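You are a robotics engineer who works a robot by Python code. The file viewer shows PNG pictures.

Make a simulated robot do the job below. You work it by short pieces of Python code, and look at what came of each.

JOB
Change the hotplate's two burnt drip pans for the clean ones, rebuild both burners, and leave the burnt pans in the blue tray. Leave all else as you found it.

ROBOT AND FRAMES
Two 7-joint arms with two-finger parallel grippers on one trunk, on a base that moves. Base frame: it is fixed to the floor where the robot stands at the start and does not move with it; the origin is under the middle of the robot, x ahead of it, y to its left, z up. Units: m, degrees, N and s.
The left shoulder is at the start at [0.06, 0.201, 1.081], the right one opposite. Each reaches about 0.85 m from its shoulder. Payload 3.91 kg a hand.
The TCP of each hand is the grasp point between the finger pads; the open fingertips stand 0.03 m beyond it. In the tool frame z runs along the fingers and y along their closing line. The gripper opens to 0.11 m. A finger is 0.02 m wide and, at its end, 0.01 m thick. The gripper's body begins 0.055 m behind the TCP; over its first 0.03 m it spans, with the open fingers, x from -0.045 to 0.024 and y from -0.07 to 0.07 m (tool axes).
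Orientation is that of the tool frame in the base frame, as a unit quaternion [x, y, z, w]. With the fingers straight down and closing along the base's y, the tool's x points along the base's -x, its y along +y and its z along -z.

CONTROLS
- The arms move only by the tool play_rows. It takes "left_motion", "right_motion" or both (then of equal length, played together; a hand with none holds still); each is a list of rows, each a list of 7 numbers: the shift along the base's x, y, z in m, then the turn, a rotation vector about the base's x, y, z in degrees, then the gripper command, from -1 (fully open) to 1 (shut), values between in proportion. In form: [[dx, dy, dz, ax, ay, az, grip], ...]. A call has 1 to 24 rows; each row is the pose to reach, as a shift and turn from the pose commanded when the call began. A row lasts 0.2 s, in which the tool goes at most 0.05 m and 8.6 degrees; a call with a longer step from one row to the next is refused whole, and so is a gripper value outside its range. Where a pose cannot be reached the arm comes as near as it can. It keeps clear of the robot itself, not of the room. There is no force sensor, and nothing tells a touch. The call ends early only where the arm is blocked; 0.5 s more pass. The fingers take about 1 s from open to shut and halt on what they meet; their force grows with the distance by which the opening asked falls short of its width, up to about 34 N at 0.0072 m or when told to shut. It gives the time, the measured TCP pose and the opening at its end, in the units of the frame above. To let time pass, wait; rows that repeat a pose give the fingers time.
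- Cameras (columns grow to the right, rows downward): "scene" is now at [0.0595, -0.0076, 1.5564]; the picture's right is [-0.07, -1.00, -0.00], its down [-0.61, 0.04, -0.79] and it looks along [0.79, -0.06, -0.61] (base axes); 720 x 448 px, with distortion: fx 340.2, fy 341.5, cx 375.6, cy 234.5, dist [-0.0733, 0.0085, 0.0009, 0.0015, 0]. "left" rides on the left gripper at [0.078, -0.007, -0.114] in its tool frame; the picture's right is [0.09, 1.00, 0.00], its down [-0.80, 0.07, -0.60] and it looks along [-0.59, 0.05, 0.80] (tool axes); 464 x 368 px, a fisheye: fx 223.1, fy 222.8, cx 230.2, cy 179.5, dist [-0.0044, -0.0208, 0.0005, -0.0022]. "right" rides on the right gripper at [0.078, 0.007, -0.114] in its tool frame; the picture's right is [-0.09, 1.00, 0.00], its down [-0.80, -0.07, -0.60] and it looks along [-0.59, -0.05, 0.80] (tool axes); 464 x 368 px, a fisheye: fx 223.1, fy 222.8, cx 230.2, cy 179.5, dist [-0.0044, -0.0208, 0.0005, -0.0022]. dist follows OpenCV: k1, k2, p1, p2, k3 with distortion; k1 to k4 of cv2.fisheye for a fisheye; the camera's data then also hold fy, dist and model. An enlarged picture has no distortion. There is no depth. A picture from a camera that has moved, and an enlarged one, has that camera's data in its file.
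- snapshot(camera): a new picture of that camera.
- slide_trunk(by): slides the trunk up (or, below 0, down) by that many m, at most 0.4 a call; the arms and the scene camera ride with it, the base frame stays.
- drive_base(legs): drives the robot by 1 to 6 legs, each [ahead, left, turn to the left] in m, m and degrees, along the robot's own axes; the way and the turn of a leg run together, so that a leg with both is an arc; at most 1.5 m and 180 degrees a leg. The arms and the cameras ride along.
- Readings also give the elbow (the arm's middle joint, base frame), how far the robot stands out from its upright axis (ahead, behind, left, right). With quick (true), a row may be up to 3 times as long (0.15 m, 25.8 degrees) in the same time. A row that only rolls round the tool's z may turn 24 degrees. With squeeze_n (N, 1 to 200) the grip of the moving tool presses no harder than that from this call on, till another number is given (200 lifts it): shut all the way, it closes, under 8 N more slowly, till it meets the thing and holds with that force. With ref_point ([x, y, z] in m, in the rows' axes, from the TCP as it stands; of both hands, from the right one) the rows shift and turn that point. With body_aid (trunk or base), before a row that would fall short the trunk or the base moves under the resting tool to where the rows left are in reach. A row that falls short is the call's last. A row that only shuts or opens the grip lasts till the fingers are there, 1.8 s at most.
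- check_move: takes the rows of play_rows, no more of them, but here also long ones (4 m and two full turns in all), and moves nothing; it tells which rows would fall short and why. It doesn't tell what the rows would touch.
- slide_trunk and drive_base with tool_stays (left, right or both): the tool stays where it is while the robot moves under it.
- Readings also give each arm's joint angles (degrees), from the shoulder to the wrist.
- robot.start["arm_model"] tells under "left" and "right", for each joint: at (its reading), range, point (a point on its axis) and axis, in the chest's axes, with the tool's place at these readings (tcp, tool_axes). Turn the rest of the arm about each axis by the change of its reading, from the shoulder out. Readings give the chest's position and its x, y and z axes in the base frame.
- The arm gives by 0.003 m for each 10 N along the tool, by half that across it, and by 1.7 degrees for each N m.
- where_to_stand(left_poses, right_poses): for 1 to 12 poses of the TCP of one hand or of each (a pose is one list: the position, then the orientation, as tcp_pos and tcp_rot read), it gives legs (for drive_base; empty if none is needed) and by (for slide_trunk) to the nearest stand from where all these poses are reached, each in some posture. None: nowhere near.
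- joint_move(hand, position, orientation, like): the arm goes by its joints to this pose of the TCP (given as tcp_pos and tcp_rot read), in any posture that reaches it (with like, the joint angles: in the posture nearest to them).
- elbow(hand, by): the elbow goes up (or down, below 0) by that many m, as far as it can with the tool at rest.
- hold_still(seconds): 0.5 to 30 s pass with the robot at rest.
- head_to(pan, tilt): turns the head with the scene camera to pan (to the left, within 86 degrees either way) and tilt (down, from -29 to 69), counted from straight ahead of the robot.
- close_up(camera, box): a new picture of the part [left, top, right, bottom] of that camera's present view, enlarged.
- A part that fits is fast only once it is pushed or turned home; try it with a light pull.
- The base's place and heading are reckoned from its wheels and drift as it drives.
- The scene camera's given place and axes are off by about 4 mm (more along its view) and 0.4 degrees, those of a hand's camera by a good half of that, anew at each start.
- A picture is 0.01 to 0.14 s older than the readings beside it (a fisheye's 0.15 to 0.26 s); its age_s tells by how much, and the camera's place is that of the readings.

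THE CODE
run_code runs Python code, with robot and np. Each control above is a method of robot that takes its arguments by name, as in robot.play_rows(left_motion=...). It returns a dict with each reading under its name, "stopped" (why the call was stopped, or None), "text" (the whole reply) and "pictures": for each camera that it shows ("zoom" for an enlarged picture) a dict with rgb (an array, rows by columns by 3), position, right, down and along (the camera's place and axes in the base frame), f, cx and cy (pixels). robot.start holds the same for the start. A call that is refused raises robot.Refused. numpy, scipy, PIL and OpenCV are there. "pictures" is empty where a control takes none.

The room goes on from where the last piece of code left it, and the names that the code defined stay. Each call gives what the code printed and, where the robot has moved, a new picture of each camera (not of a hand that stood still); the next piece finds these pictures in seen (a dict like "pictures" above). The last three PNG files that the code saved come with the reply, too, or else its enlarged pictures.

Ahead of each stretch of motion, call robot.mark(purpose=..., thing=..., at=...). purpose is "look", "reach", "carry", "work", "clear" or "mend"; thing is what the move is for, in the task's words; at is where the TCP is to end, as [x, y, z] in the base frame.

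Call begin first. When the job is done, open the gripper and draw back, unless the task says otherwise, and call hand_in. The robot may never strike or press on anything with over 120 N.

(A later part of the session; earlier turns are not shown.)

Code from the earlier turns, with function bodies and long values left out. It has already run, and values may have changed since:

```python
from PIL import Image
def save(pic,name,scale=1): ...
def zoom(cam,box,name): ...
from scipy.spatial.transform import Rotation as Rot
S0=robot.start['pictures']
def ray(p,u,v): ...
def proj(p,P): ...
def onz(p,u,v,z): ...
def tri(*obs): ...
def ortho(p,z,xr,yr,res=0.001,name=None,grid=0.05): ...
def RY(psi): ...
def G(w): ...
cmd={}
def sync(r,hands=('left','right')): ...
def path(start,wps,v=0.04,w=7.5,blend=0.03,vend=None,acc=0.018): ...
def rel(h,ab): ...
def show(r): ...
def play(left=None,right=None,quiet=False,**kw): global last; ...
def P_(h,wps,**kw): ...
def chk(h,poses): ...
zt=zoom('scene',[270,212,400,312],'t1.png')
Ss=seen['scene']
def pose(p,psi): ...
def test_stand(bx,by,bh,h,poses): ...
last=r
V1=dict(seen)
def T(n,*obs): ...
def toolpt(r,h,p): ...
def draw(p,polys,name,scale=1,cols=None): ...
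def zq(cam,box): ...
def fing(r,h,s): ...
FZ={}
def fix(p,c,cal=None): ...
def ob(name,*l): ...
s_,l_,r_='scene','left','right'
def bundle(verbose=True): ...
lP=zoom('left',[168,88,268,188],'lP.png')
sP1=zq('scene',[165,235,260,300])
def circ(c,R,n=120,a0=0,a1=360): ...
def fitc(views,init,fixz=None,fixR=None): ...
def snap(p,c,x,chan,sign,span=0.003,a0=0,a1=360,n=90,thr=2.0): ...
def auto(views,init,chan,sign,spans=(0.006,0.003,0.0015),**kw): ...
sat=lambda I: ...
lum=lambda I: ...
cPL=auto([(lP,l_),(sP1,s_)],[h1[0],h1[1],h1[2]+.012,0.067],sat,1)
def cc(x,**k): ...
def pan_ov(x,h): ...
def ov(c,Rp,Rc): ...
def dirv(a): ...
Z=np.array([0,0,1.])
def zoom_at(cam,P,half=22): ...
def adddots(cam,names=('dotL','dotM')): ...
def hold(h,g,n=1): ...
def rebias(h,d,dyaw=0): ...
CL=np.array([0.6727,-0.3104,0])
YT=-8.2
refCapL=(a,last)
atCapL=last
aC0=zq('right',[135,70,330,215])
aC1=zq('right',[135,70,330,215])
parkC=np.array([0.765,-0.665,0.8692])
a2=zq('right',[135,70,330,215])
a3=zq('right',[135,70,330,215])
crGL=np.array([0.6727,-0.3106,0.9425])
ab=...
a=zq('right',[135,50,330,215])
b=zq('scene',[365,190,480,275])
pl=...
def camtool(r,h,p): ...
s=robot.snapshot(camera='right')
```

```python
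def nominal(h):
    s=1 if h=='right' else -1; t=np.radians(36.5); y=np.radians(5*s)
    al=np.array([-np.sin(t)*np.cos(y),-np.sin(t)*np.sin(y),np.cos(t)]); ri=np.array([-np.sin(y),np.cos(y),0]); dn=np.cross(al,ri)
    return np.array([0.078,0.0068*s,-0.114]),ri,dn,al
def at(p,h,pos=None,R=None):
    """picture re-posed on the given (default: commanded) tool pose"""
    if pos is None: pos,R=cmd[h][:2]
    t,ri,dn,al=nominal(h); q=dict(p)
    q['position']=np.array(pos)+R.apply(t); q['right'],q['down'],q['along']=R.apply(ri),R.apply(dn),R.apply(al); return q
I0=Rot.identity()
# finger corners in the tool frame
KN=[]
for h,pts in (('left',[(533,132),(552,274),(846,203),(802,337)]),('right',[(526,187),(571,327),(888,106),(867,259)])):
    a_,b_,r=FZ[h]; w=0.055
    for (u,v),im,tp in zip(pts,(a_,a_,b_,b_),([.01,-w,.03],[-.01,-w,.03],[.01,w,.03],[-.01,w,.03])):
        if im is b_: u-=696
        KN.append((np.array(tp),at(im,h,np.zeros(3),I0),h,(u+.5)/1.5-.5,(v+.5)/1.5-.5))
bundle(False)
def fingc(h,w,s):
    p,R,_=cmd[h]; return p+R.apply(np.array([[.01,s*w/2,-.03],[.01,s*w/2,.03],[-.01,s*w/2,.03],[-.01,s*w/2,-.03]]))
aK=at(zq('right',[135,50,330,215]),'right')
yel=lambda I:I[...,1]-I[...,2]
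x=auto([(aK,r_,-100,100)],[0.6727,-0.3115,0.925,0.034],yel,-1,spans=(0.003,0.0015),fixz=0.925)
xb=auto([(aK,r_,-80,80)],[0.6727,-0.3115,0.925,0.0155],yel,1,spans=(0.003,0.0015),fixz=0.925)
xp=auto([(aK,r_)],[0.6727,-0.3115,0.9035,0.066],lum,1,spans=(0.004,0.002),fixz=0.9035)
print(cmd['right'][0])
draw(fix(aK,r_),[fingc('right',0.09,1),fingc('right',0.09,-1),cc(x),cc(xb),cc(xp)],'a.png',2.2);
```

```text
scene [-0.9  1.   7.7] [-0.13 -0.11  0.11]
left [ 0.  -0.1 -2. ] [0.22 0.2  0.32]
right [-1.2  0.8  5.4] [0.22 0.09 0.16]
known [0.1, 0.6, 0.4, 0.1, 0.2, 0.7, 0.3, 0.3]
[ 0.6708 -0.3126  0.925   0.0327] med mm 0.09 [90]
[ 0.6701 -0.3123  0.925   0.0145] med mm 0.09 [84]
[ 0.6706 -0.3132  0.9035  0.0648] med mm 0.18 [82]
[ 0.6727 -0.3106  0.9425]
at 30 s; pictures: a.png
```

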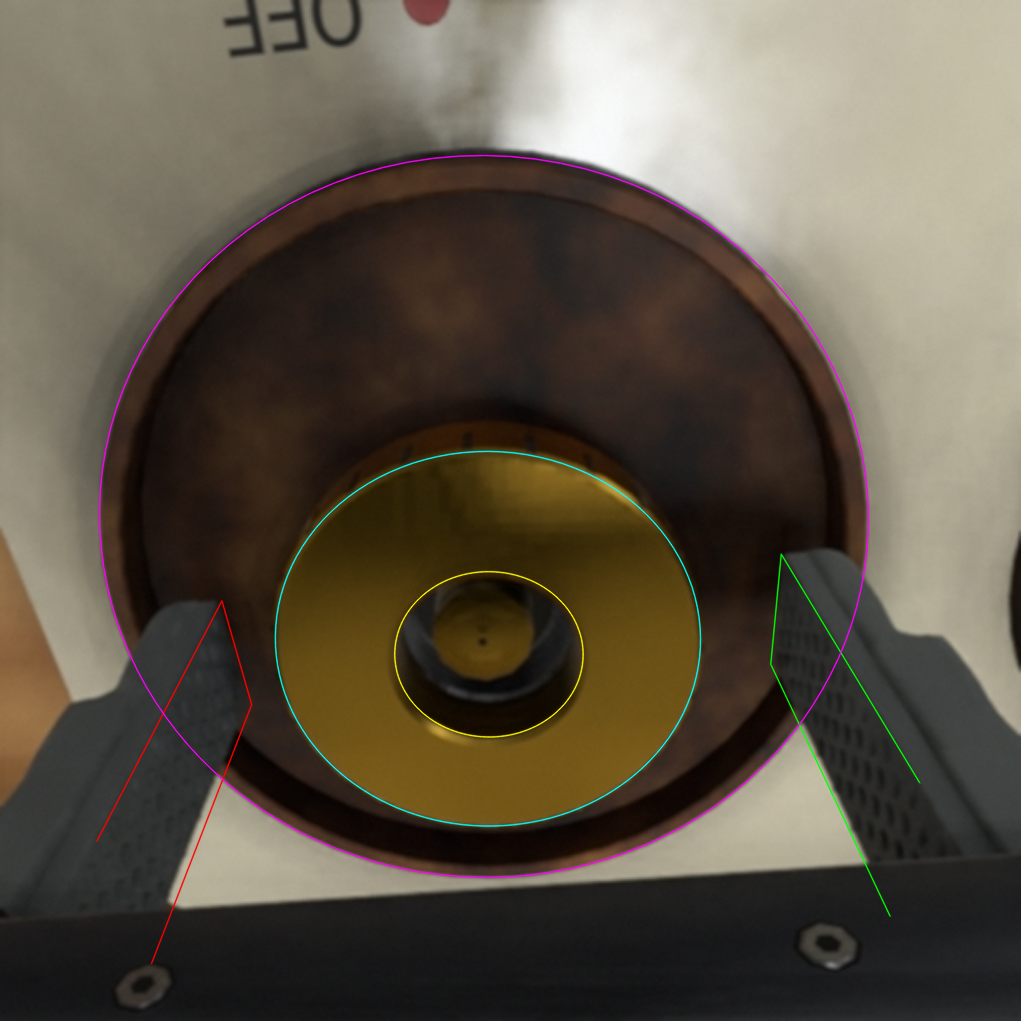

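```python
crGL=np.array([0.6715,-0.3125,0.9425])
robot.mark(purpose='reach',thing='crown of the large burner',at=list(crGL))
r=play(right=[(crGL,RY(YT),1)]*6,squeeze_n=30)
aK0=at(zq('right',[120,10,340,215]),'right'); fullK0=at(robot.snapshot(camera='right')['pictures']['right'],'right')
robot.mark(purpose='carry',thing='crown of the large burner',at=list(crGL+0.05*Z))
r=play(right=P_('right',[(crGL+0.015*Z,RY(YT),1,0.008),(crGL+0.05*Z,RY(YT),1,0.018)]))
aK1=at(zq('right',[120,10,340,215]),'right'); b=zq('scene',[365,190,480,275]); save(b,'b.png')
Image.fromarray(np.hstack([aK0['rgb'],aK1['rgb']])).resize((1392,696)).save('a.png')
c=zq('left',[0,135,30,200]); save(c,'c.png',1.8)
```

```text
left [0.6575 0.1674 1.0601] yaw,pitch,roll [-7.8  0.  -0. ] w 0.1099 err mm [-1.6  0.5  0.3] [-4.9, 3.5, -22.0, 107.3, -19.8, 64.8, -9.2]
right [ 0.6721 -0.3132  0.9408] yaw,pitch,roll [-8.1 -0.1 -0.1] w 0.0675 err mm [ 0.6 -0.7 -1.7] [-12.5, 35.6, 4.3, 105.7, -29.7, 48.6, 38.2]
t 31.8 stopped None chest [0.2539, -0.141, 1.0814]
left [0.6575 0.1672 1.0602] yaw,pitch,roll [-7.8  0.  -0. ] w 0.1099 err mm [-1.6  0.3  0.4] [-4.9, 3.5, -22.0, 107.3, -19.8, 64.8, -9.2]
right [ 0.6712 -0.3123  0.9917] yaw,pitch,roll [-8.1 -0.1 -0.1] w 0.0675 err mm [-0.3  0.2 -0.8] [-13.6, 30.2, 6.0, 103.1, -26.8, 56.5, 36.1]
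t 33.3 stopped None chest [0.2539, -0.1412, 1.0814]
at 33 s; pictures: scene, right, b.png, a.png, c.png
```

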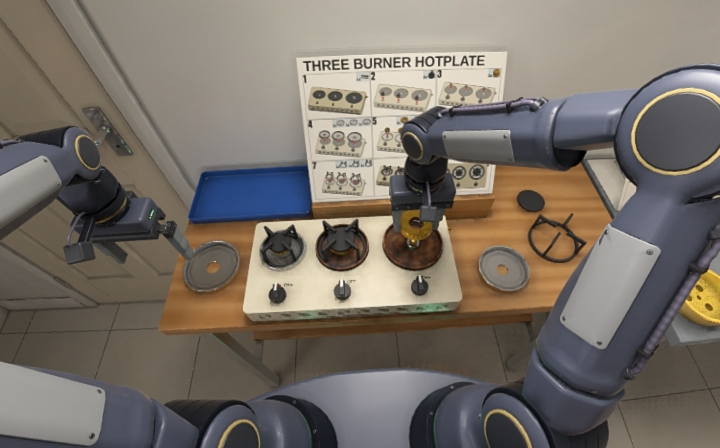

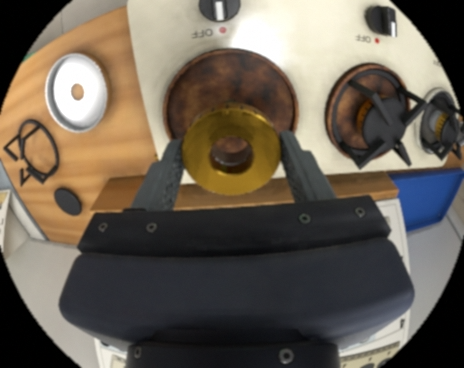

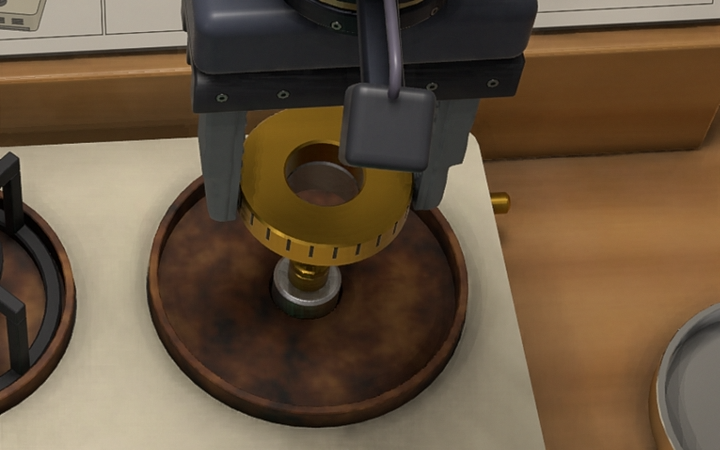

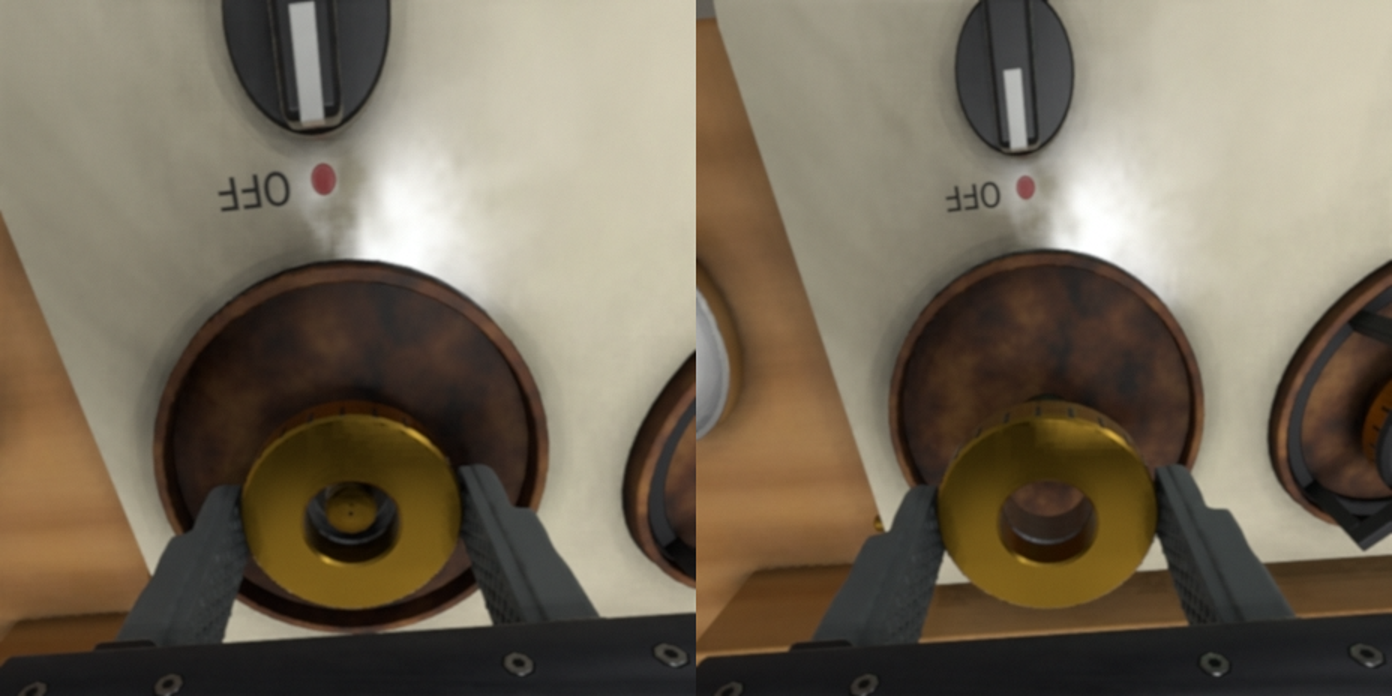

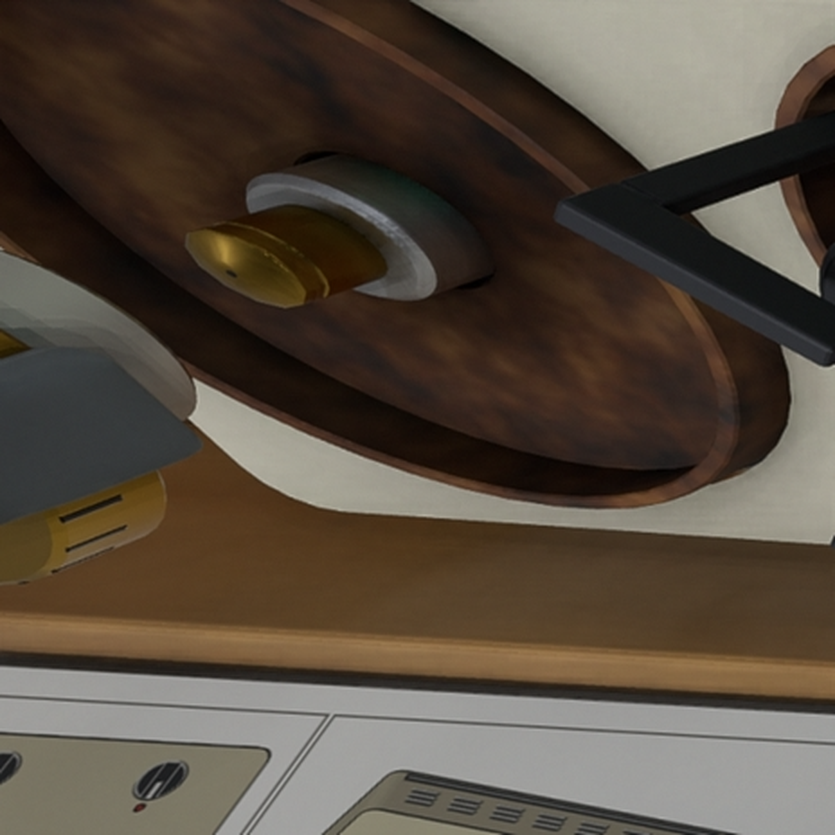

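```python
S1=fix(V1['scene'],s_); S0s=fix(Ss,s_)
cbl=T('card bottom-left',(S0s,392.5,247.5),(S1,312,201.5)); ctl=T('card top-left',(S0s,396.5,141),(S1,296,57.5))
cbr=T('card bottom-right',(S0s,540,254.5),(S1,492,192.5)); ctr=T('card top-right',(S0s,549,146),(S1,505.5,51.5))
zt1=zq('scene',[180,155,320,240]); 
def rect(c,L,W,z,a=-8.2):
    ex,ey=dirv(a),dirv(a+90); c=np.array([c[0],c[1],z])
    return np.array([c+sx*W/2*ex+sy*L/2*ey for sx,sy in ((1,1),(1,-1),(-1,-1),(-1,1),(1,1))])
TR=np.array([0.938,0.047])
pl=[rect(TR,0.315,0.165,0.860),rect(TR,0.315,0.165,0.8375)]
draw(fix(zt1,s_),pl,'a.png',1.6); draw(fix(zt,s_),pl,'b.png',1.6);
```

```text
card bottom-left [ 0.8226 -0.1087  0.9111] [0. 0.]
card top-left [ 0.9797 -0.1308  1.1712] [0.3 0.3]
card bottom-right [ 0.7678 -0.5371  0.9028] [0.6 0.6]
card top-right [ 0.8931 -0.5385  1.1844] [0.7 0.7]
at 33 s; pictures: a.png, b.png
```

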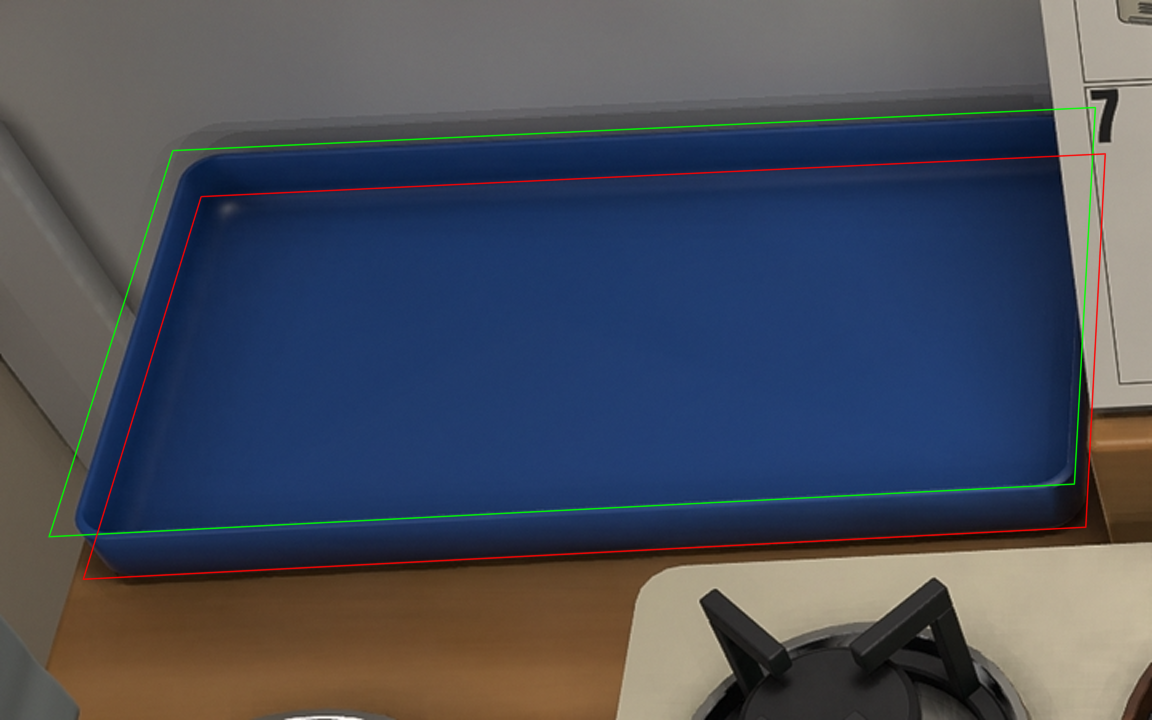

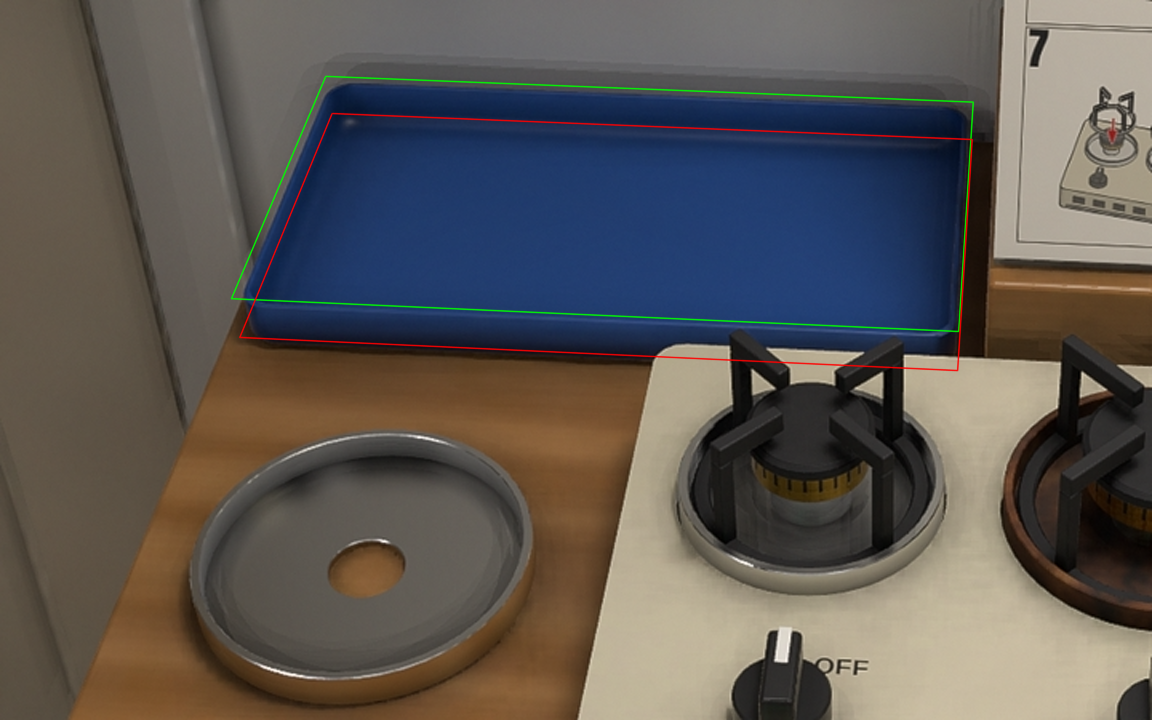

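```python
TR=np.array([0.936,0.0445,0]); YP=31.8
rebias('left',[-0.0005,0.0002,0.0002])
PL=np.array([0.672,-0.3112,0])
panGL=PL+0.0645*dirv(YP+90)+0.9265*Z
aside=np.array([0.64,-0.535,0.9925])
abR=P_('right',[(aside,RY(YT),1)],v=0.045)
abL=P_('left',[((0.635,-0.10,1.04),RY(22),G(0.024)),(panGL+0.085*Z,RY(YP),G(0.024)),(panGL,RY(YP),G(0.024),0.022)],v=0.046,blend=0.04)
print(len(abR),len(abL))
N=max(len(abR),len(abL)); r=robot.check_move(left_motion=rel('left',abL),right_motion=rel('right',abR+[abR[-1]]*(N-len(abR)))); print(r['text'])
robot.mark(purpose='reach',thing='burnt large drip pan',at=list(panGL))
r=play(left=abL,right=abR)
aP=at(zq('left',[70,20,290,215]),'left')
xp=auto([(aP,l_,60,300)],[*PL[:2],0.9035,0.066],lum,1,spans=(0.004,0.002),fixR=0.066)
draw(fix(aP,l_),[fingc('left',0.024,1),fingc('left',0.024,-1),cc(xp),circ([PL[0],PL[1],0.9035],0.066),circ([PL[0],PL[1],0.902],0.0135)],'a.png',2.2)
c=zq('right',[300,50,440,190]); save(c,'c.png',2)
```

```text
7 15
every row is in reach
left [ 0.6377 -0.2564  0.926 ] yaw,pitch,roll [31.8  0.1  0.2] w 0.024 err mm [-0.3 -0.  -0.5] [-42.3, 49.7, -5.7, 97.4, -15.8, 46.7, 90.0]
right [ 0.6399 -0.5345  0.9911] yaw,pitch,roll [-8.1 -0.1 -0. ] w 0.0675 err mm [-0.1  0.5 -1.4] [12.2, 20.4, -0.6, 100.6, -23.5, 56.4, 0.1]
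t 37.3 stopped None chest [0.2537, -0.1424, 1.0803]
[ 0.6711 -0.3109  0.9013  0.066 ] med mm 0.42 [83]
at 37 s; pictures: scene, right, left, a.png, c.png
```

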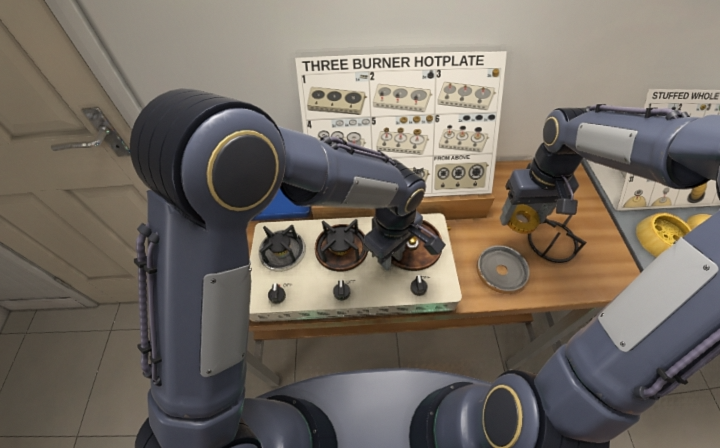

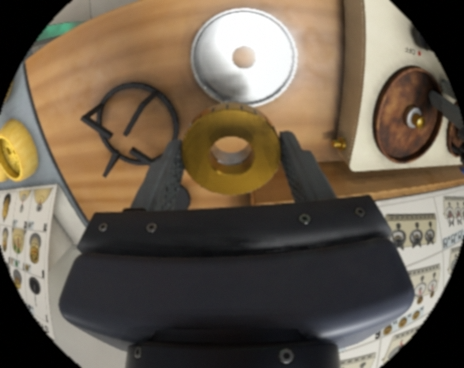

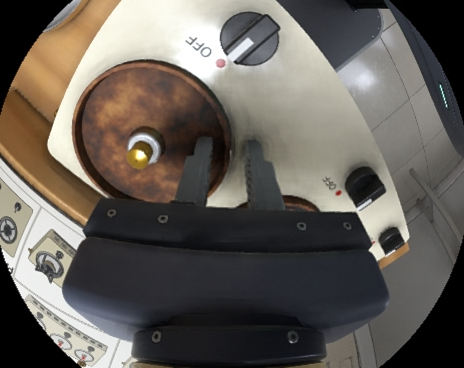

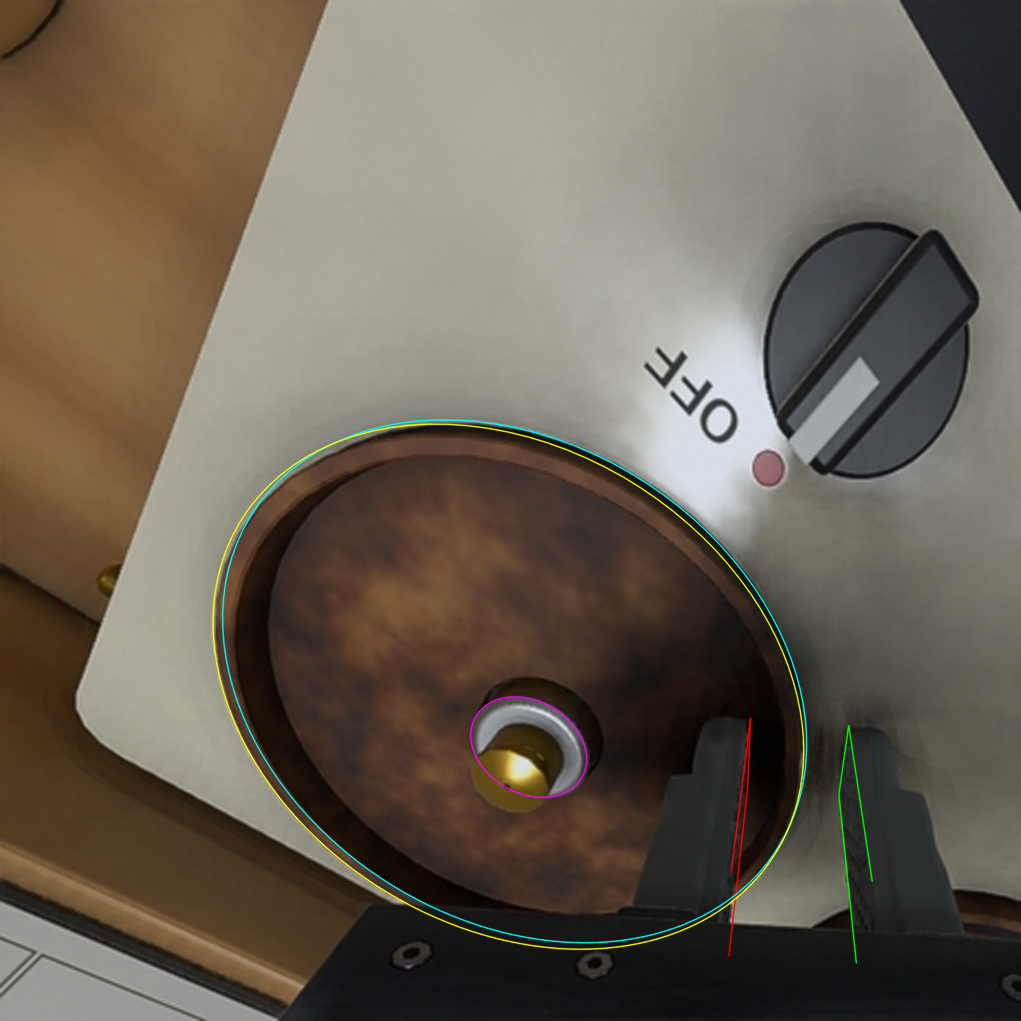

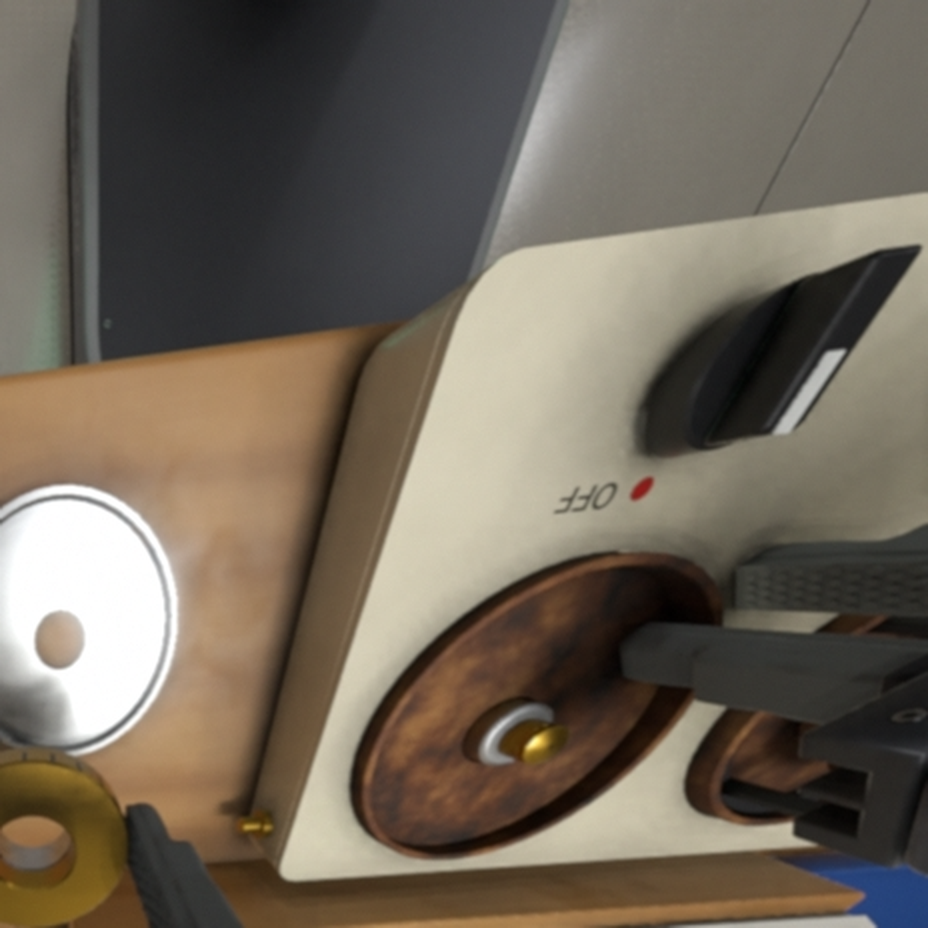

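```python
cR=at(c,'right')
jetL=T('jet',(fix(aP,l_),507/2.2,785/2.2),(fix(cR,r_),548/2,741/2))
dL=T('dot',(fix(aP,l_),768/2.2,468/2.2),(fix(cR,r_),642/2,488/2))
print('jet from right grip view',onz(fix(aK0,r_),351/1.5,513/1.5,jetL[2]))
refP=(aP,cmd['left'])
panGL=panGL-0.002*Z
robot.mark(purpose='reach',thing='burnt large drip pan',at=list(panGL))
r=play(left=[(panGL,RY(YP),1)]*5,squeeze_n=200)
aP0=at(zq('left',[55,20,290,215]),'left')
robot.mark(purpose='carry',thing='burnt large drip pan',at=list(panGL+0.08*Z))
r=play(left=P_('left',[(panGL+0.03*Z,RY(YP),1,0.011),(panGL+0.08*Z,RY(YP),1,0.025)]))
aP1=at(zq('left',[55,20,290,215]),'left')
Image.fromarray(np.hstack([aP0['rgb'],aP1['rgb']])).resize((1392,696)).save('a.png')
c=at(zq('right',[360,70,460,190]),'right'); draw(fix(c,r_),[circ([PL[0],PL[1],0.9025+0.08],0.066)],'c.png',2)
b=zq('scene',[365,190,480,275]); draw(fix(b,s_),[circ([PL[0],PL[1],0.9025+0.08],0.066)],'b.png');
```

```text
jet [ 0.6718 -0.3108  0.9165] [1.2 1.2]
dot [ 0.5896 -0.2985  0.8957] [0.6 0.6]
jet from right grip view [ 0.6726 -0.313   0.9165]
left [ 0.6383 -0.2568  0.924 ] yaw,pitch,roll [31.9  0.   0.1] w 0.0033 err mm [ 0.3 -0.4 -0.5] [-42.2, 49.8, -5.7, 97.3, -15.8, 46.7, 90.1]
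right [ 0.6398 -0.5346  0.991 ] yaw,pitch,roll [-8.1 -0.1 -0. ] w 0.0675 err mm [-0.2  0.4 -1.5] [12.3, 20.5, -0.6, 100.6, -23.5, 56.4, 0.1]
t 38.4 stopped None chest [0.2536, -0.1424, 1.0803]
left [ 0.6374 -0.2565  1.0057] yaw,pitch,roll [31.9 -0.   0.3] w 0.0033 err mm [-0.6 -0.1  1.2] [-44.3, 41.6, -4.9, 93.5, -14.1, 59.2, 88.7]
right [ 0.6399 -0.5347  0.991 ] yaw,pitch,roll [-8.1 -0.1 -0. ] w 0.0675 err mm [-0.1  0.3 -1.5] [12.3, 20.4, -0.6, 100.6, -23.4, 56.4, 0.1]
t 40.0 stopped None chest [0.2537, -0.1424, 1.0803]
at 40 s; pictures: scene, left, a.png, c.png, b.png
```

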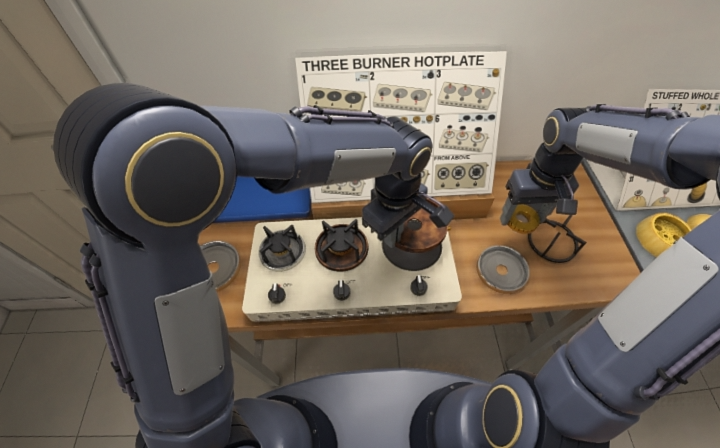

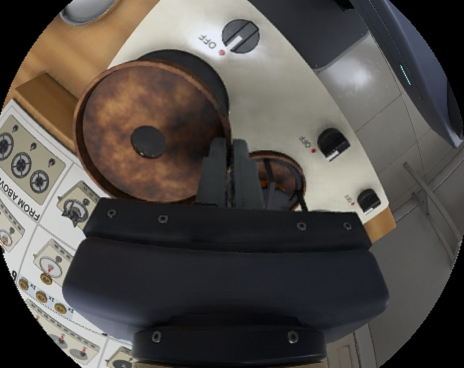

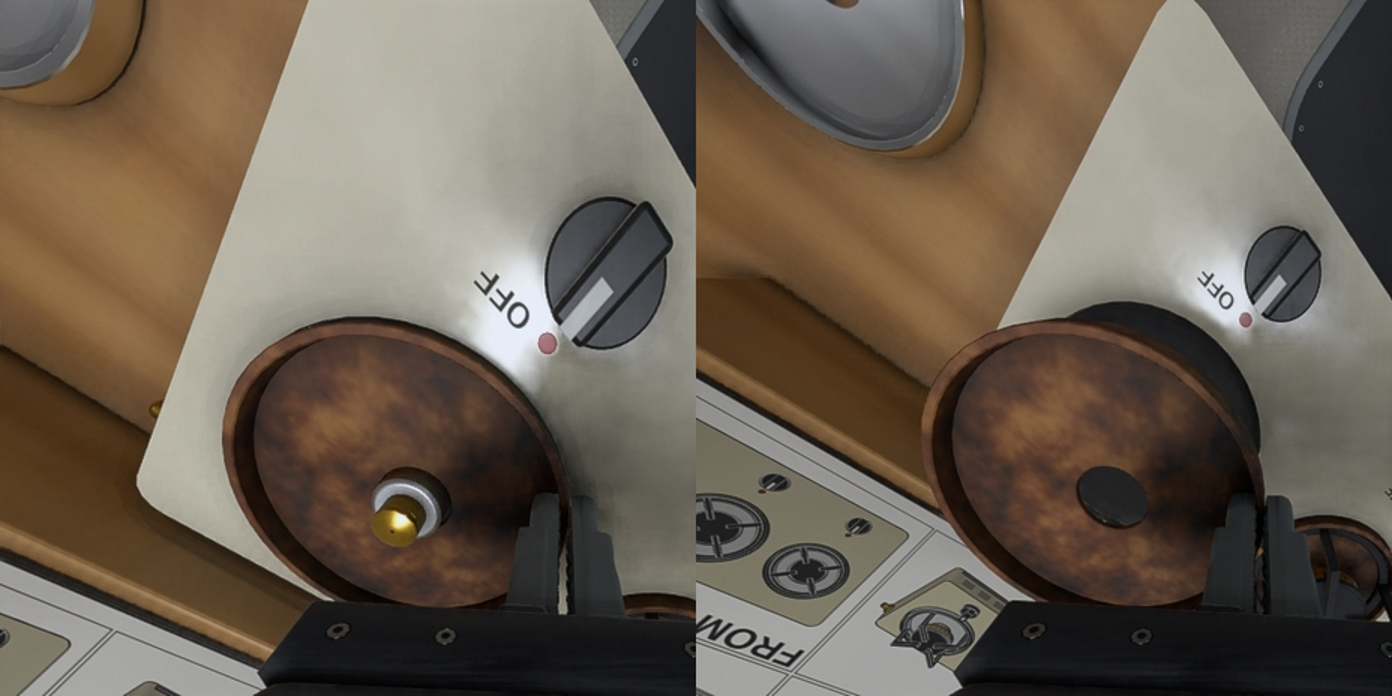

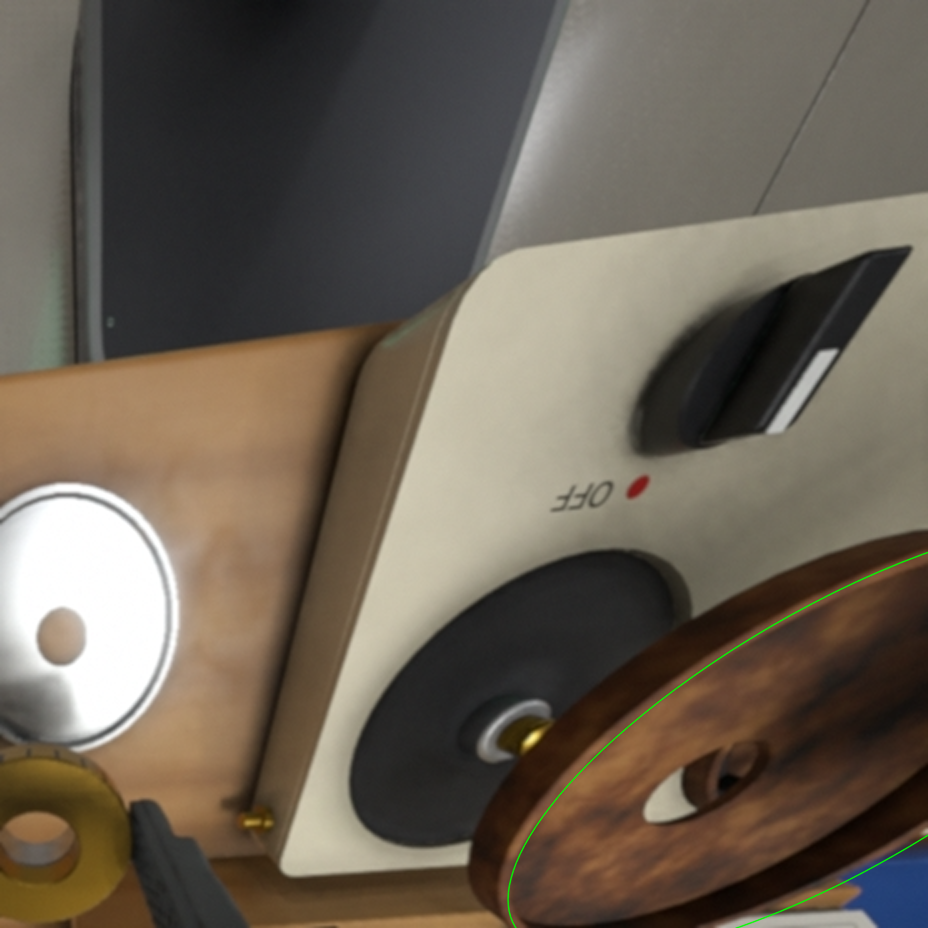

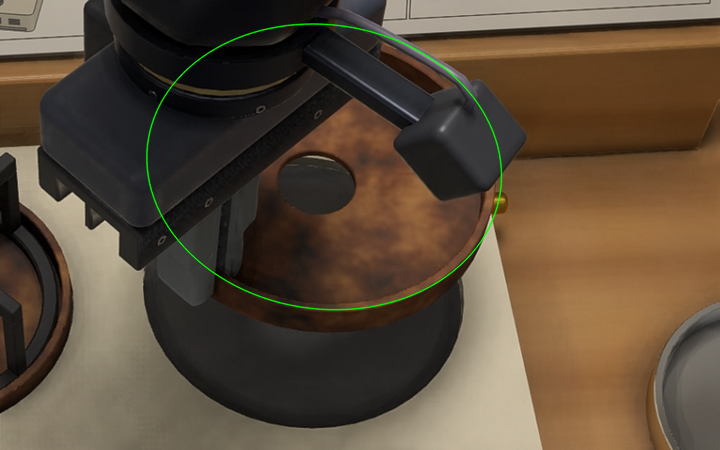

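```python
spotL=TR+0.068*dirv(81.8); tL=spotL+0.0645*dirv(YP+90)+0.8778*Z
ab=P_('left',[((0.665,0.0,1.008),RY(YP),1),((0.83,0.15,1.0),RY(YP),1),(tL+0.075*Z,RY(YP),1),(tL+0.012*Z,RY(YP),1,0.025),(tL,RY(YP),1,0.007)],v=0.046,blend=0.08)
print(len(ab)); chk('left',ab)
print('min dist pan edge to card edge',min(np.linalg.norm((p-0.0645*dirv(YP+90))[:2]-np.array([x,-0.10]))-0.066 for p,_,_ in ab for x in (0.82,0.85,0.88)))
robot.mark(purpose='carry',thing='burnt large drip pan',at=list(tL))
r=play(left=ab)
a=at(zq('left',[55,20,330,215]),'left'); save(a,'a.png',1.6)
b=zq('scene',[180,150,320,240]); save(b,'b.png')
```

```text
19
every row is in reach
min dist pan edge to card edge 0.047458231748714164
left [0.9115 0.1678 0.8807] yaw,pitch,roll [31.9  0.  -0. ] w 0.0033 err mm [-0.2  1.2  2.9] [12.2, 58.4, -14.2, 52.6, -7.7, 63.1, 23.8]
right [ 0.6406 -0.5328  0.9912] yaw,pitch,roll [-8.1 -0.1 -0.1] w 0.0675 err mm [ 0.6  2.2 -1.3] [12.3, 20.3, -0.6, 100.7, -23.4, 56.4, 0.1]
t 44.1 stopped None chest [0.2537, -0.1411, 1.081]
at 44 s; pictures: scene, left, a.png, b.png
```

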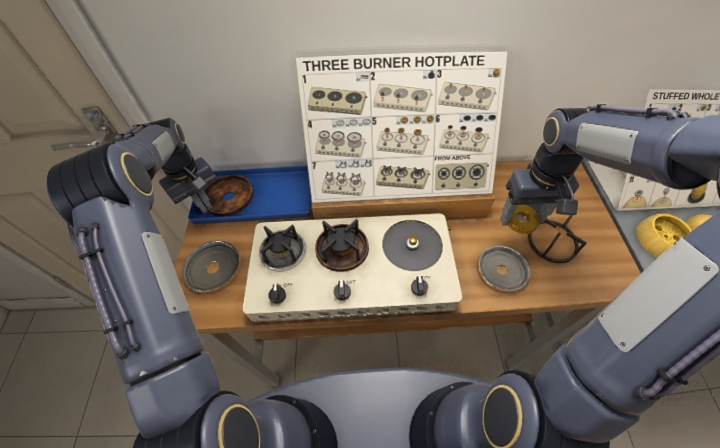

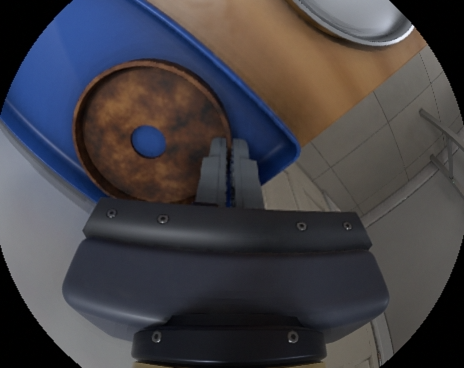

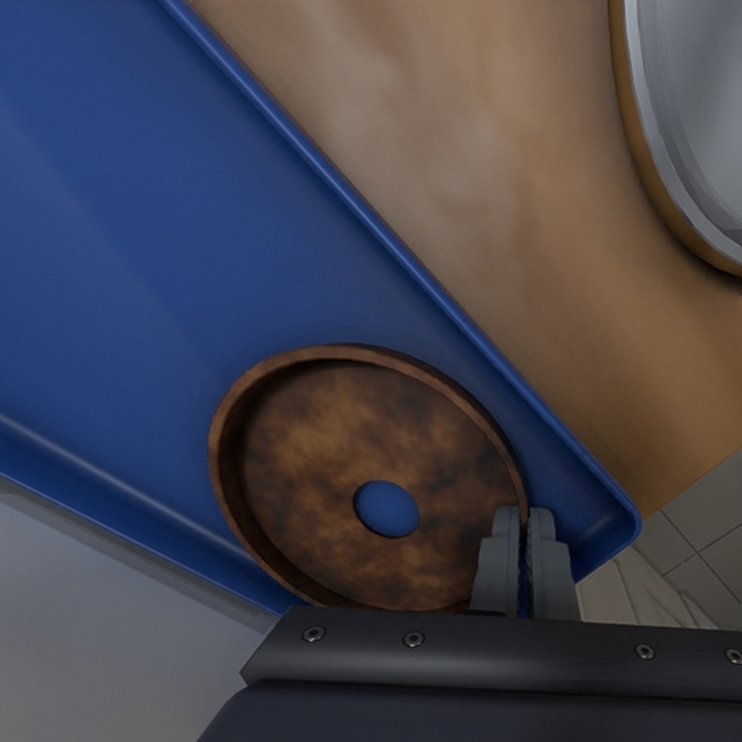

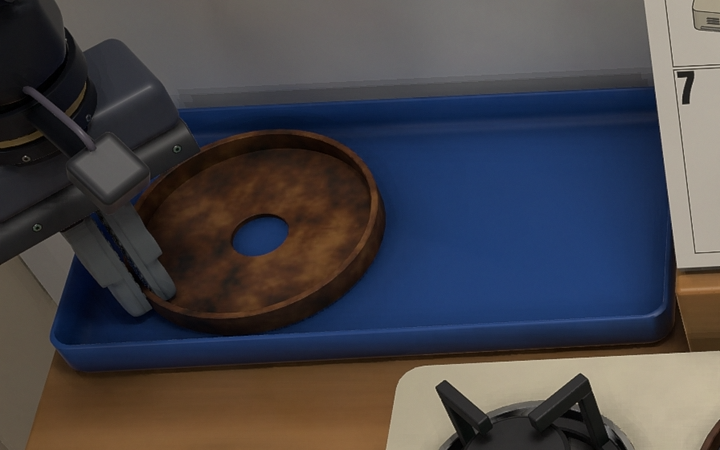

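```python
sW=zoom('scene',[375,212,451,272],'c.png')
cPL=auto([(lP,l_),(sP1,s_)],cPL,sat,1,spans=(0.003,0.0015),fixR=0.066)
robot.mark(purpose='clear',thing='burnt large drip pan',at=list(tL+0.05*Z))
r=play(left=hold('left',G(0.02)))
a_rel=zq('left',[55,20,330,215])
cleanGL=np.array([cPL[0],cPL[1],0.877])+0.0645*dirv(YP+90)
ab=P_('left',[(tL+0.06*Z,RY(YP),G(0.02)),(cleanGL+0.06*Z,RY(YP),G(0.024)),(cleanGL,RY(YP),G(0.024),0.02)],v=0.045,blend=0.035)
print(len(ab))
robot.mark(purpose='reach',thing='clean large drip pan',at=list(cleanGL))
r=play(left=ab)
aQ=at(zq('left',[55,20,290,215]),'left')
xq=auto([(aQ,l_,140,400)],cPL,sat,1,spans=(0.004,0.002),fixR=0.066)
xh=auto([(aQ,l_)],[xq[0],xq[1],xq[2]-0.012,0.015],sat,-1,spans=(0.003,0.0015),fixz=xq[2]-0.012)
draw(fix(aQ,l_),[fingc('left',0.024,1),fingc('left',0.024,-1),cc(xq),cc(xh),circ(xq[:3],0.063)],'a.png',2.2)
Image.fromarray(np.hstack([a['rgb'],a_rel['rgb']])).save('b.png')
```

```text
[0.738  0.1445 0.8504 0.066 ] med mm 0.21 [59, 84]
left [0.9124 0.1683 0.8777] yaw,pitch,roll [31.9  0.  -0. ] w 0.0205 err mm [ 0.7  1.7 -0.1] [12.3, 58.6, -14.2, 52.4, -7.7, 63.0, 23.7]
right [ 0.6407 -0.5329  0.9907] yaw,pitch,roll [-8.1 -0.1 -0.1] w 0.0675 err mm [ 0.7  2.1 -1.8] [12.3, 20.4, -0.6, 100.7, -23.5, 56.3, 0.1]
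t 44.9 stopped None chest [0.2538, -0.1411, 1.0808]
11
left [0.7039 0.1987 0.8757] yaw,pitch,roll [31.9  0.1 -0. ] w 0.0244 err mm [-0.1 -0.7 -1.3] [13.5, 31.4, -19.6, 105.8, -12.9, 34.9, 20.2]
right [ 0.6407 -0.5328  0.9909] yaw,pitch,roll [-8.1 -0.1 -0.1] w 0.0675 err mm [ 0.7  2.2 -1.6] [12.3, 20.4, -0.6, 100.6, -23.5, 56.4, 0.1]
t 48.0 stopped None chest [0.2534, -0.141, 1.0809]
[0.738  0.1441 0.8537 0.066 ] med mm 0.13 [75]
[0.7374 0.1439 0.8417 0.0148] med mm 0.13 [90]
at 48 s; pictures: scene, left, c.png, a.png, b.png
```

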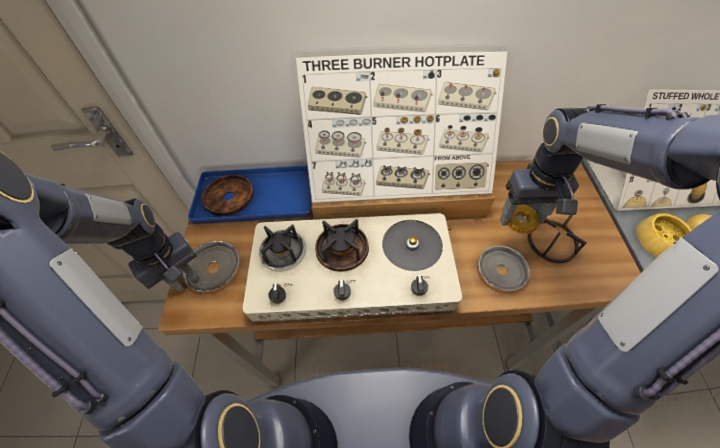

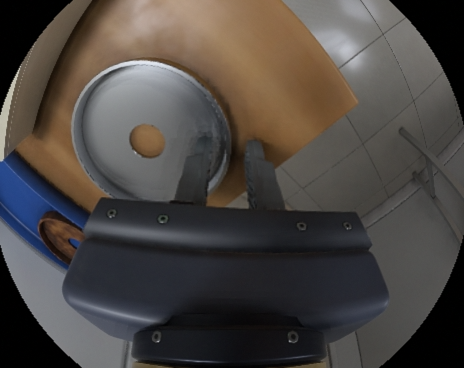

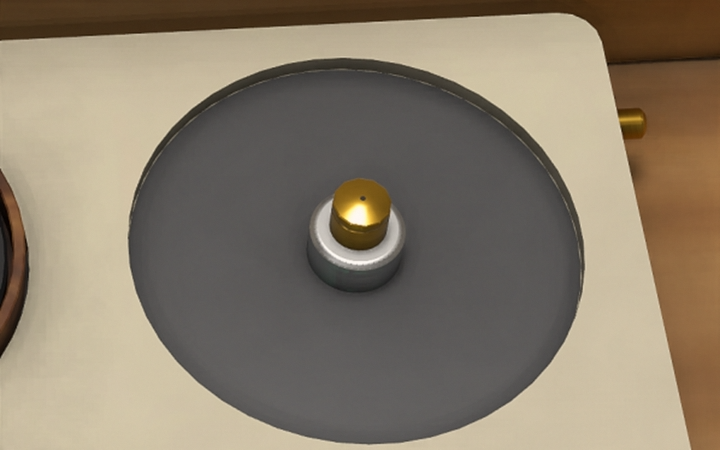

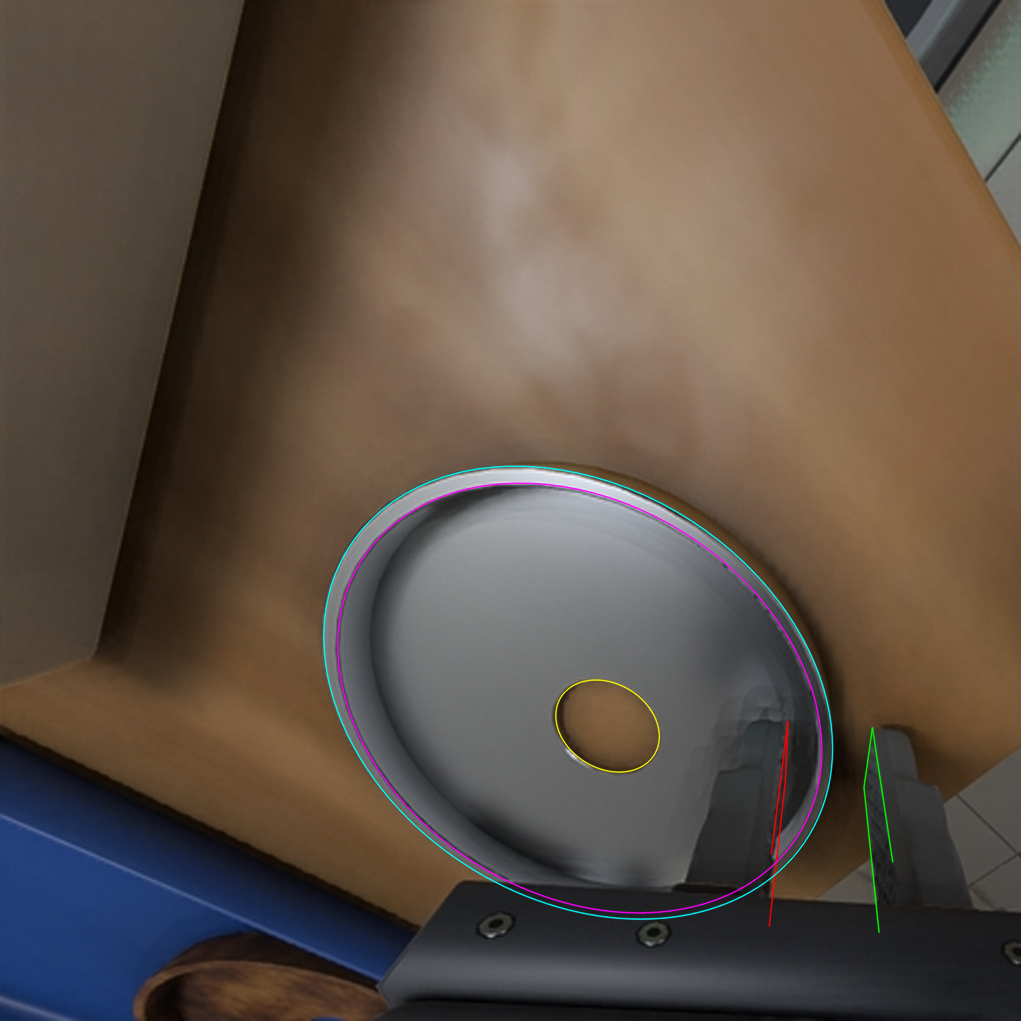

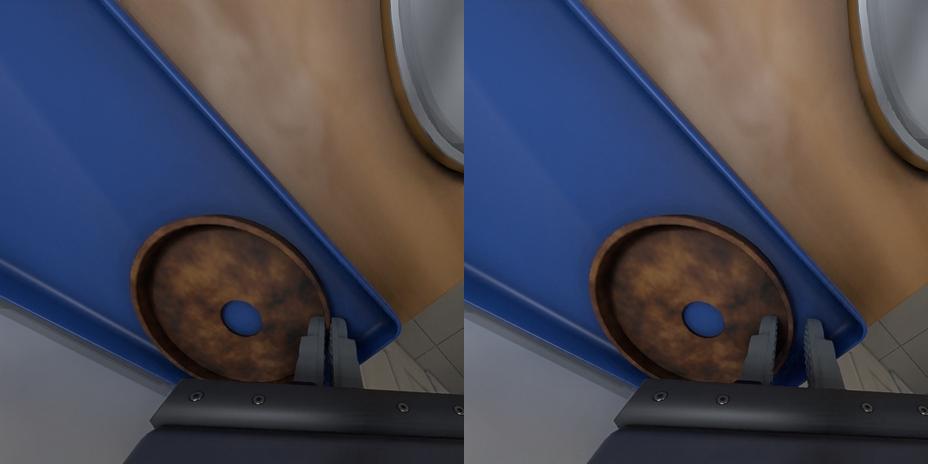

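```python
cleanGL=cleanGL-0.001*Z
robot.mark(purpose='reach',thing='clean large drip pan',at=list(cleanGL))
r=play(left=[(cleanGL,RY(YP),1)]*5,quiet=True); print(r['left_grip_width'])
aQ0=at(zq('left',[55,20,290,215]),'left')
hovL=panGL+0.035*Z
up=cleanGL.copy(); up[2]=1.012
ab=P_('left',[(cleanGL+0.02*Z,RY(YP),1,0.02),(up,RY(YP),1),(panGL+0.0875*Z,RY(YP),1),(hovL,RY(YP),1,0.02)],v=0.046,blend=0.04)
print(len(ab))
robot.mark(purpose='carry',thing='clean large drip pan',at=list(panGL))
r=play(left=ab)
aQ1=at(zq('left',[55,20,290,215]),'left')
Image.fromarray(np.hstack([aP1['rgb'],aQ1['rgb']])).resize((1392,696)).save('a.png')
c=at(zq('right',[370,60,455,175]),'right'); draw(fix(c,r_),[circ([PL[0],PL[1],0.9025+0.035],0.066)],'c.png',2)
b=zq('scene',[365,190,480,275]); draw(fix(b,s_),[circ([PL[0],PL[1],0.9025+0.035],0.066)],'b.png');
```

```text
0.0039
18
left [ 0.6382 -0.2563  0.9586] yaw,pitch,roll [31.9  0.1  0.2] w 0.0039 err mm [ 0.2  0.1 -0.9] [-41.1, 46.1, -2.6, 95.9, -17.3, 52.4, 91.3]
right [ 0.6406 -0.5327  0.9912] yaw,pitch,roll [-8.1 -0.1 -0. ] w 0.0675 err mm [ 0.6  2.3 -1.3] [12.3, 20.5, -0.6, 100.7, -23.5, 56.3, 0.1]
t 53.5 stopped None chest [0.2536, -0.1423, 1.0809]
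at 54 s; pictures: scene, left, a.png, c.png, b.png
```

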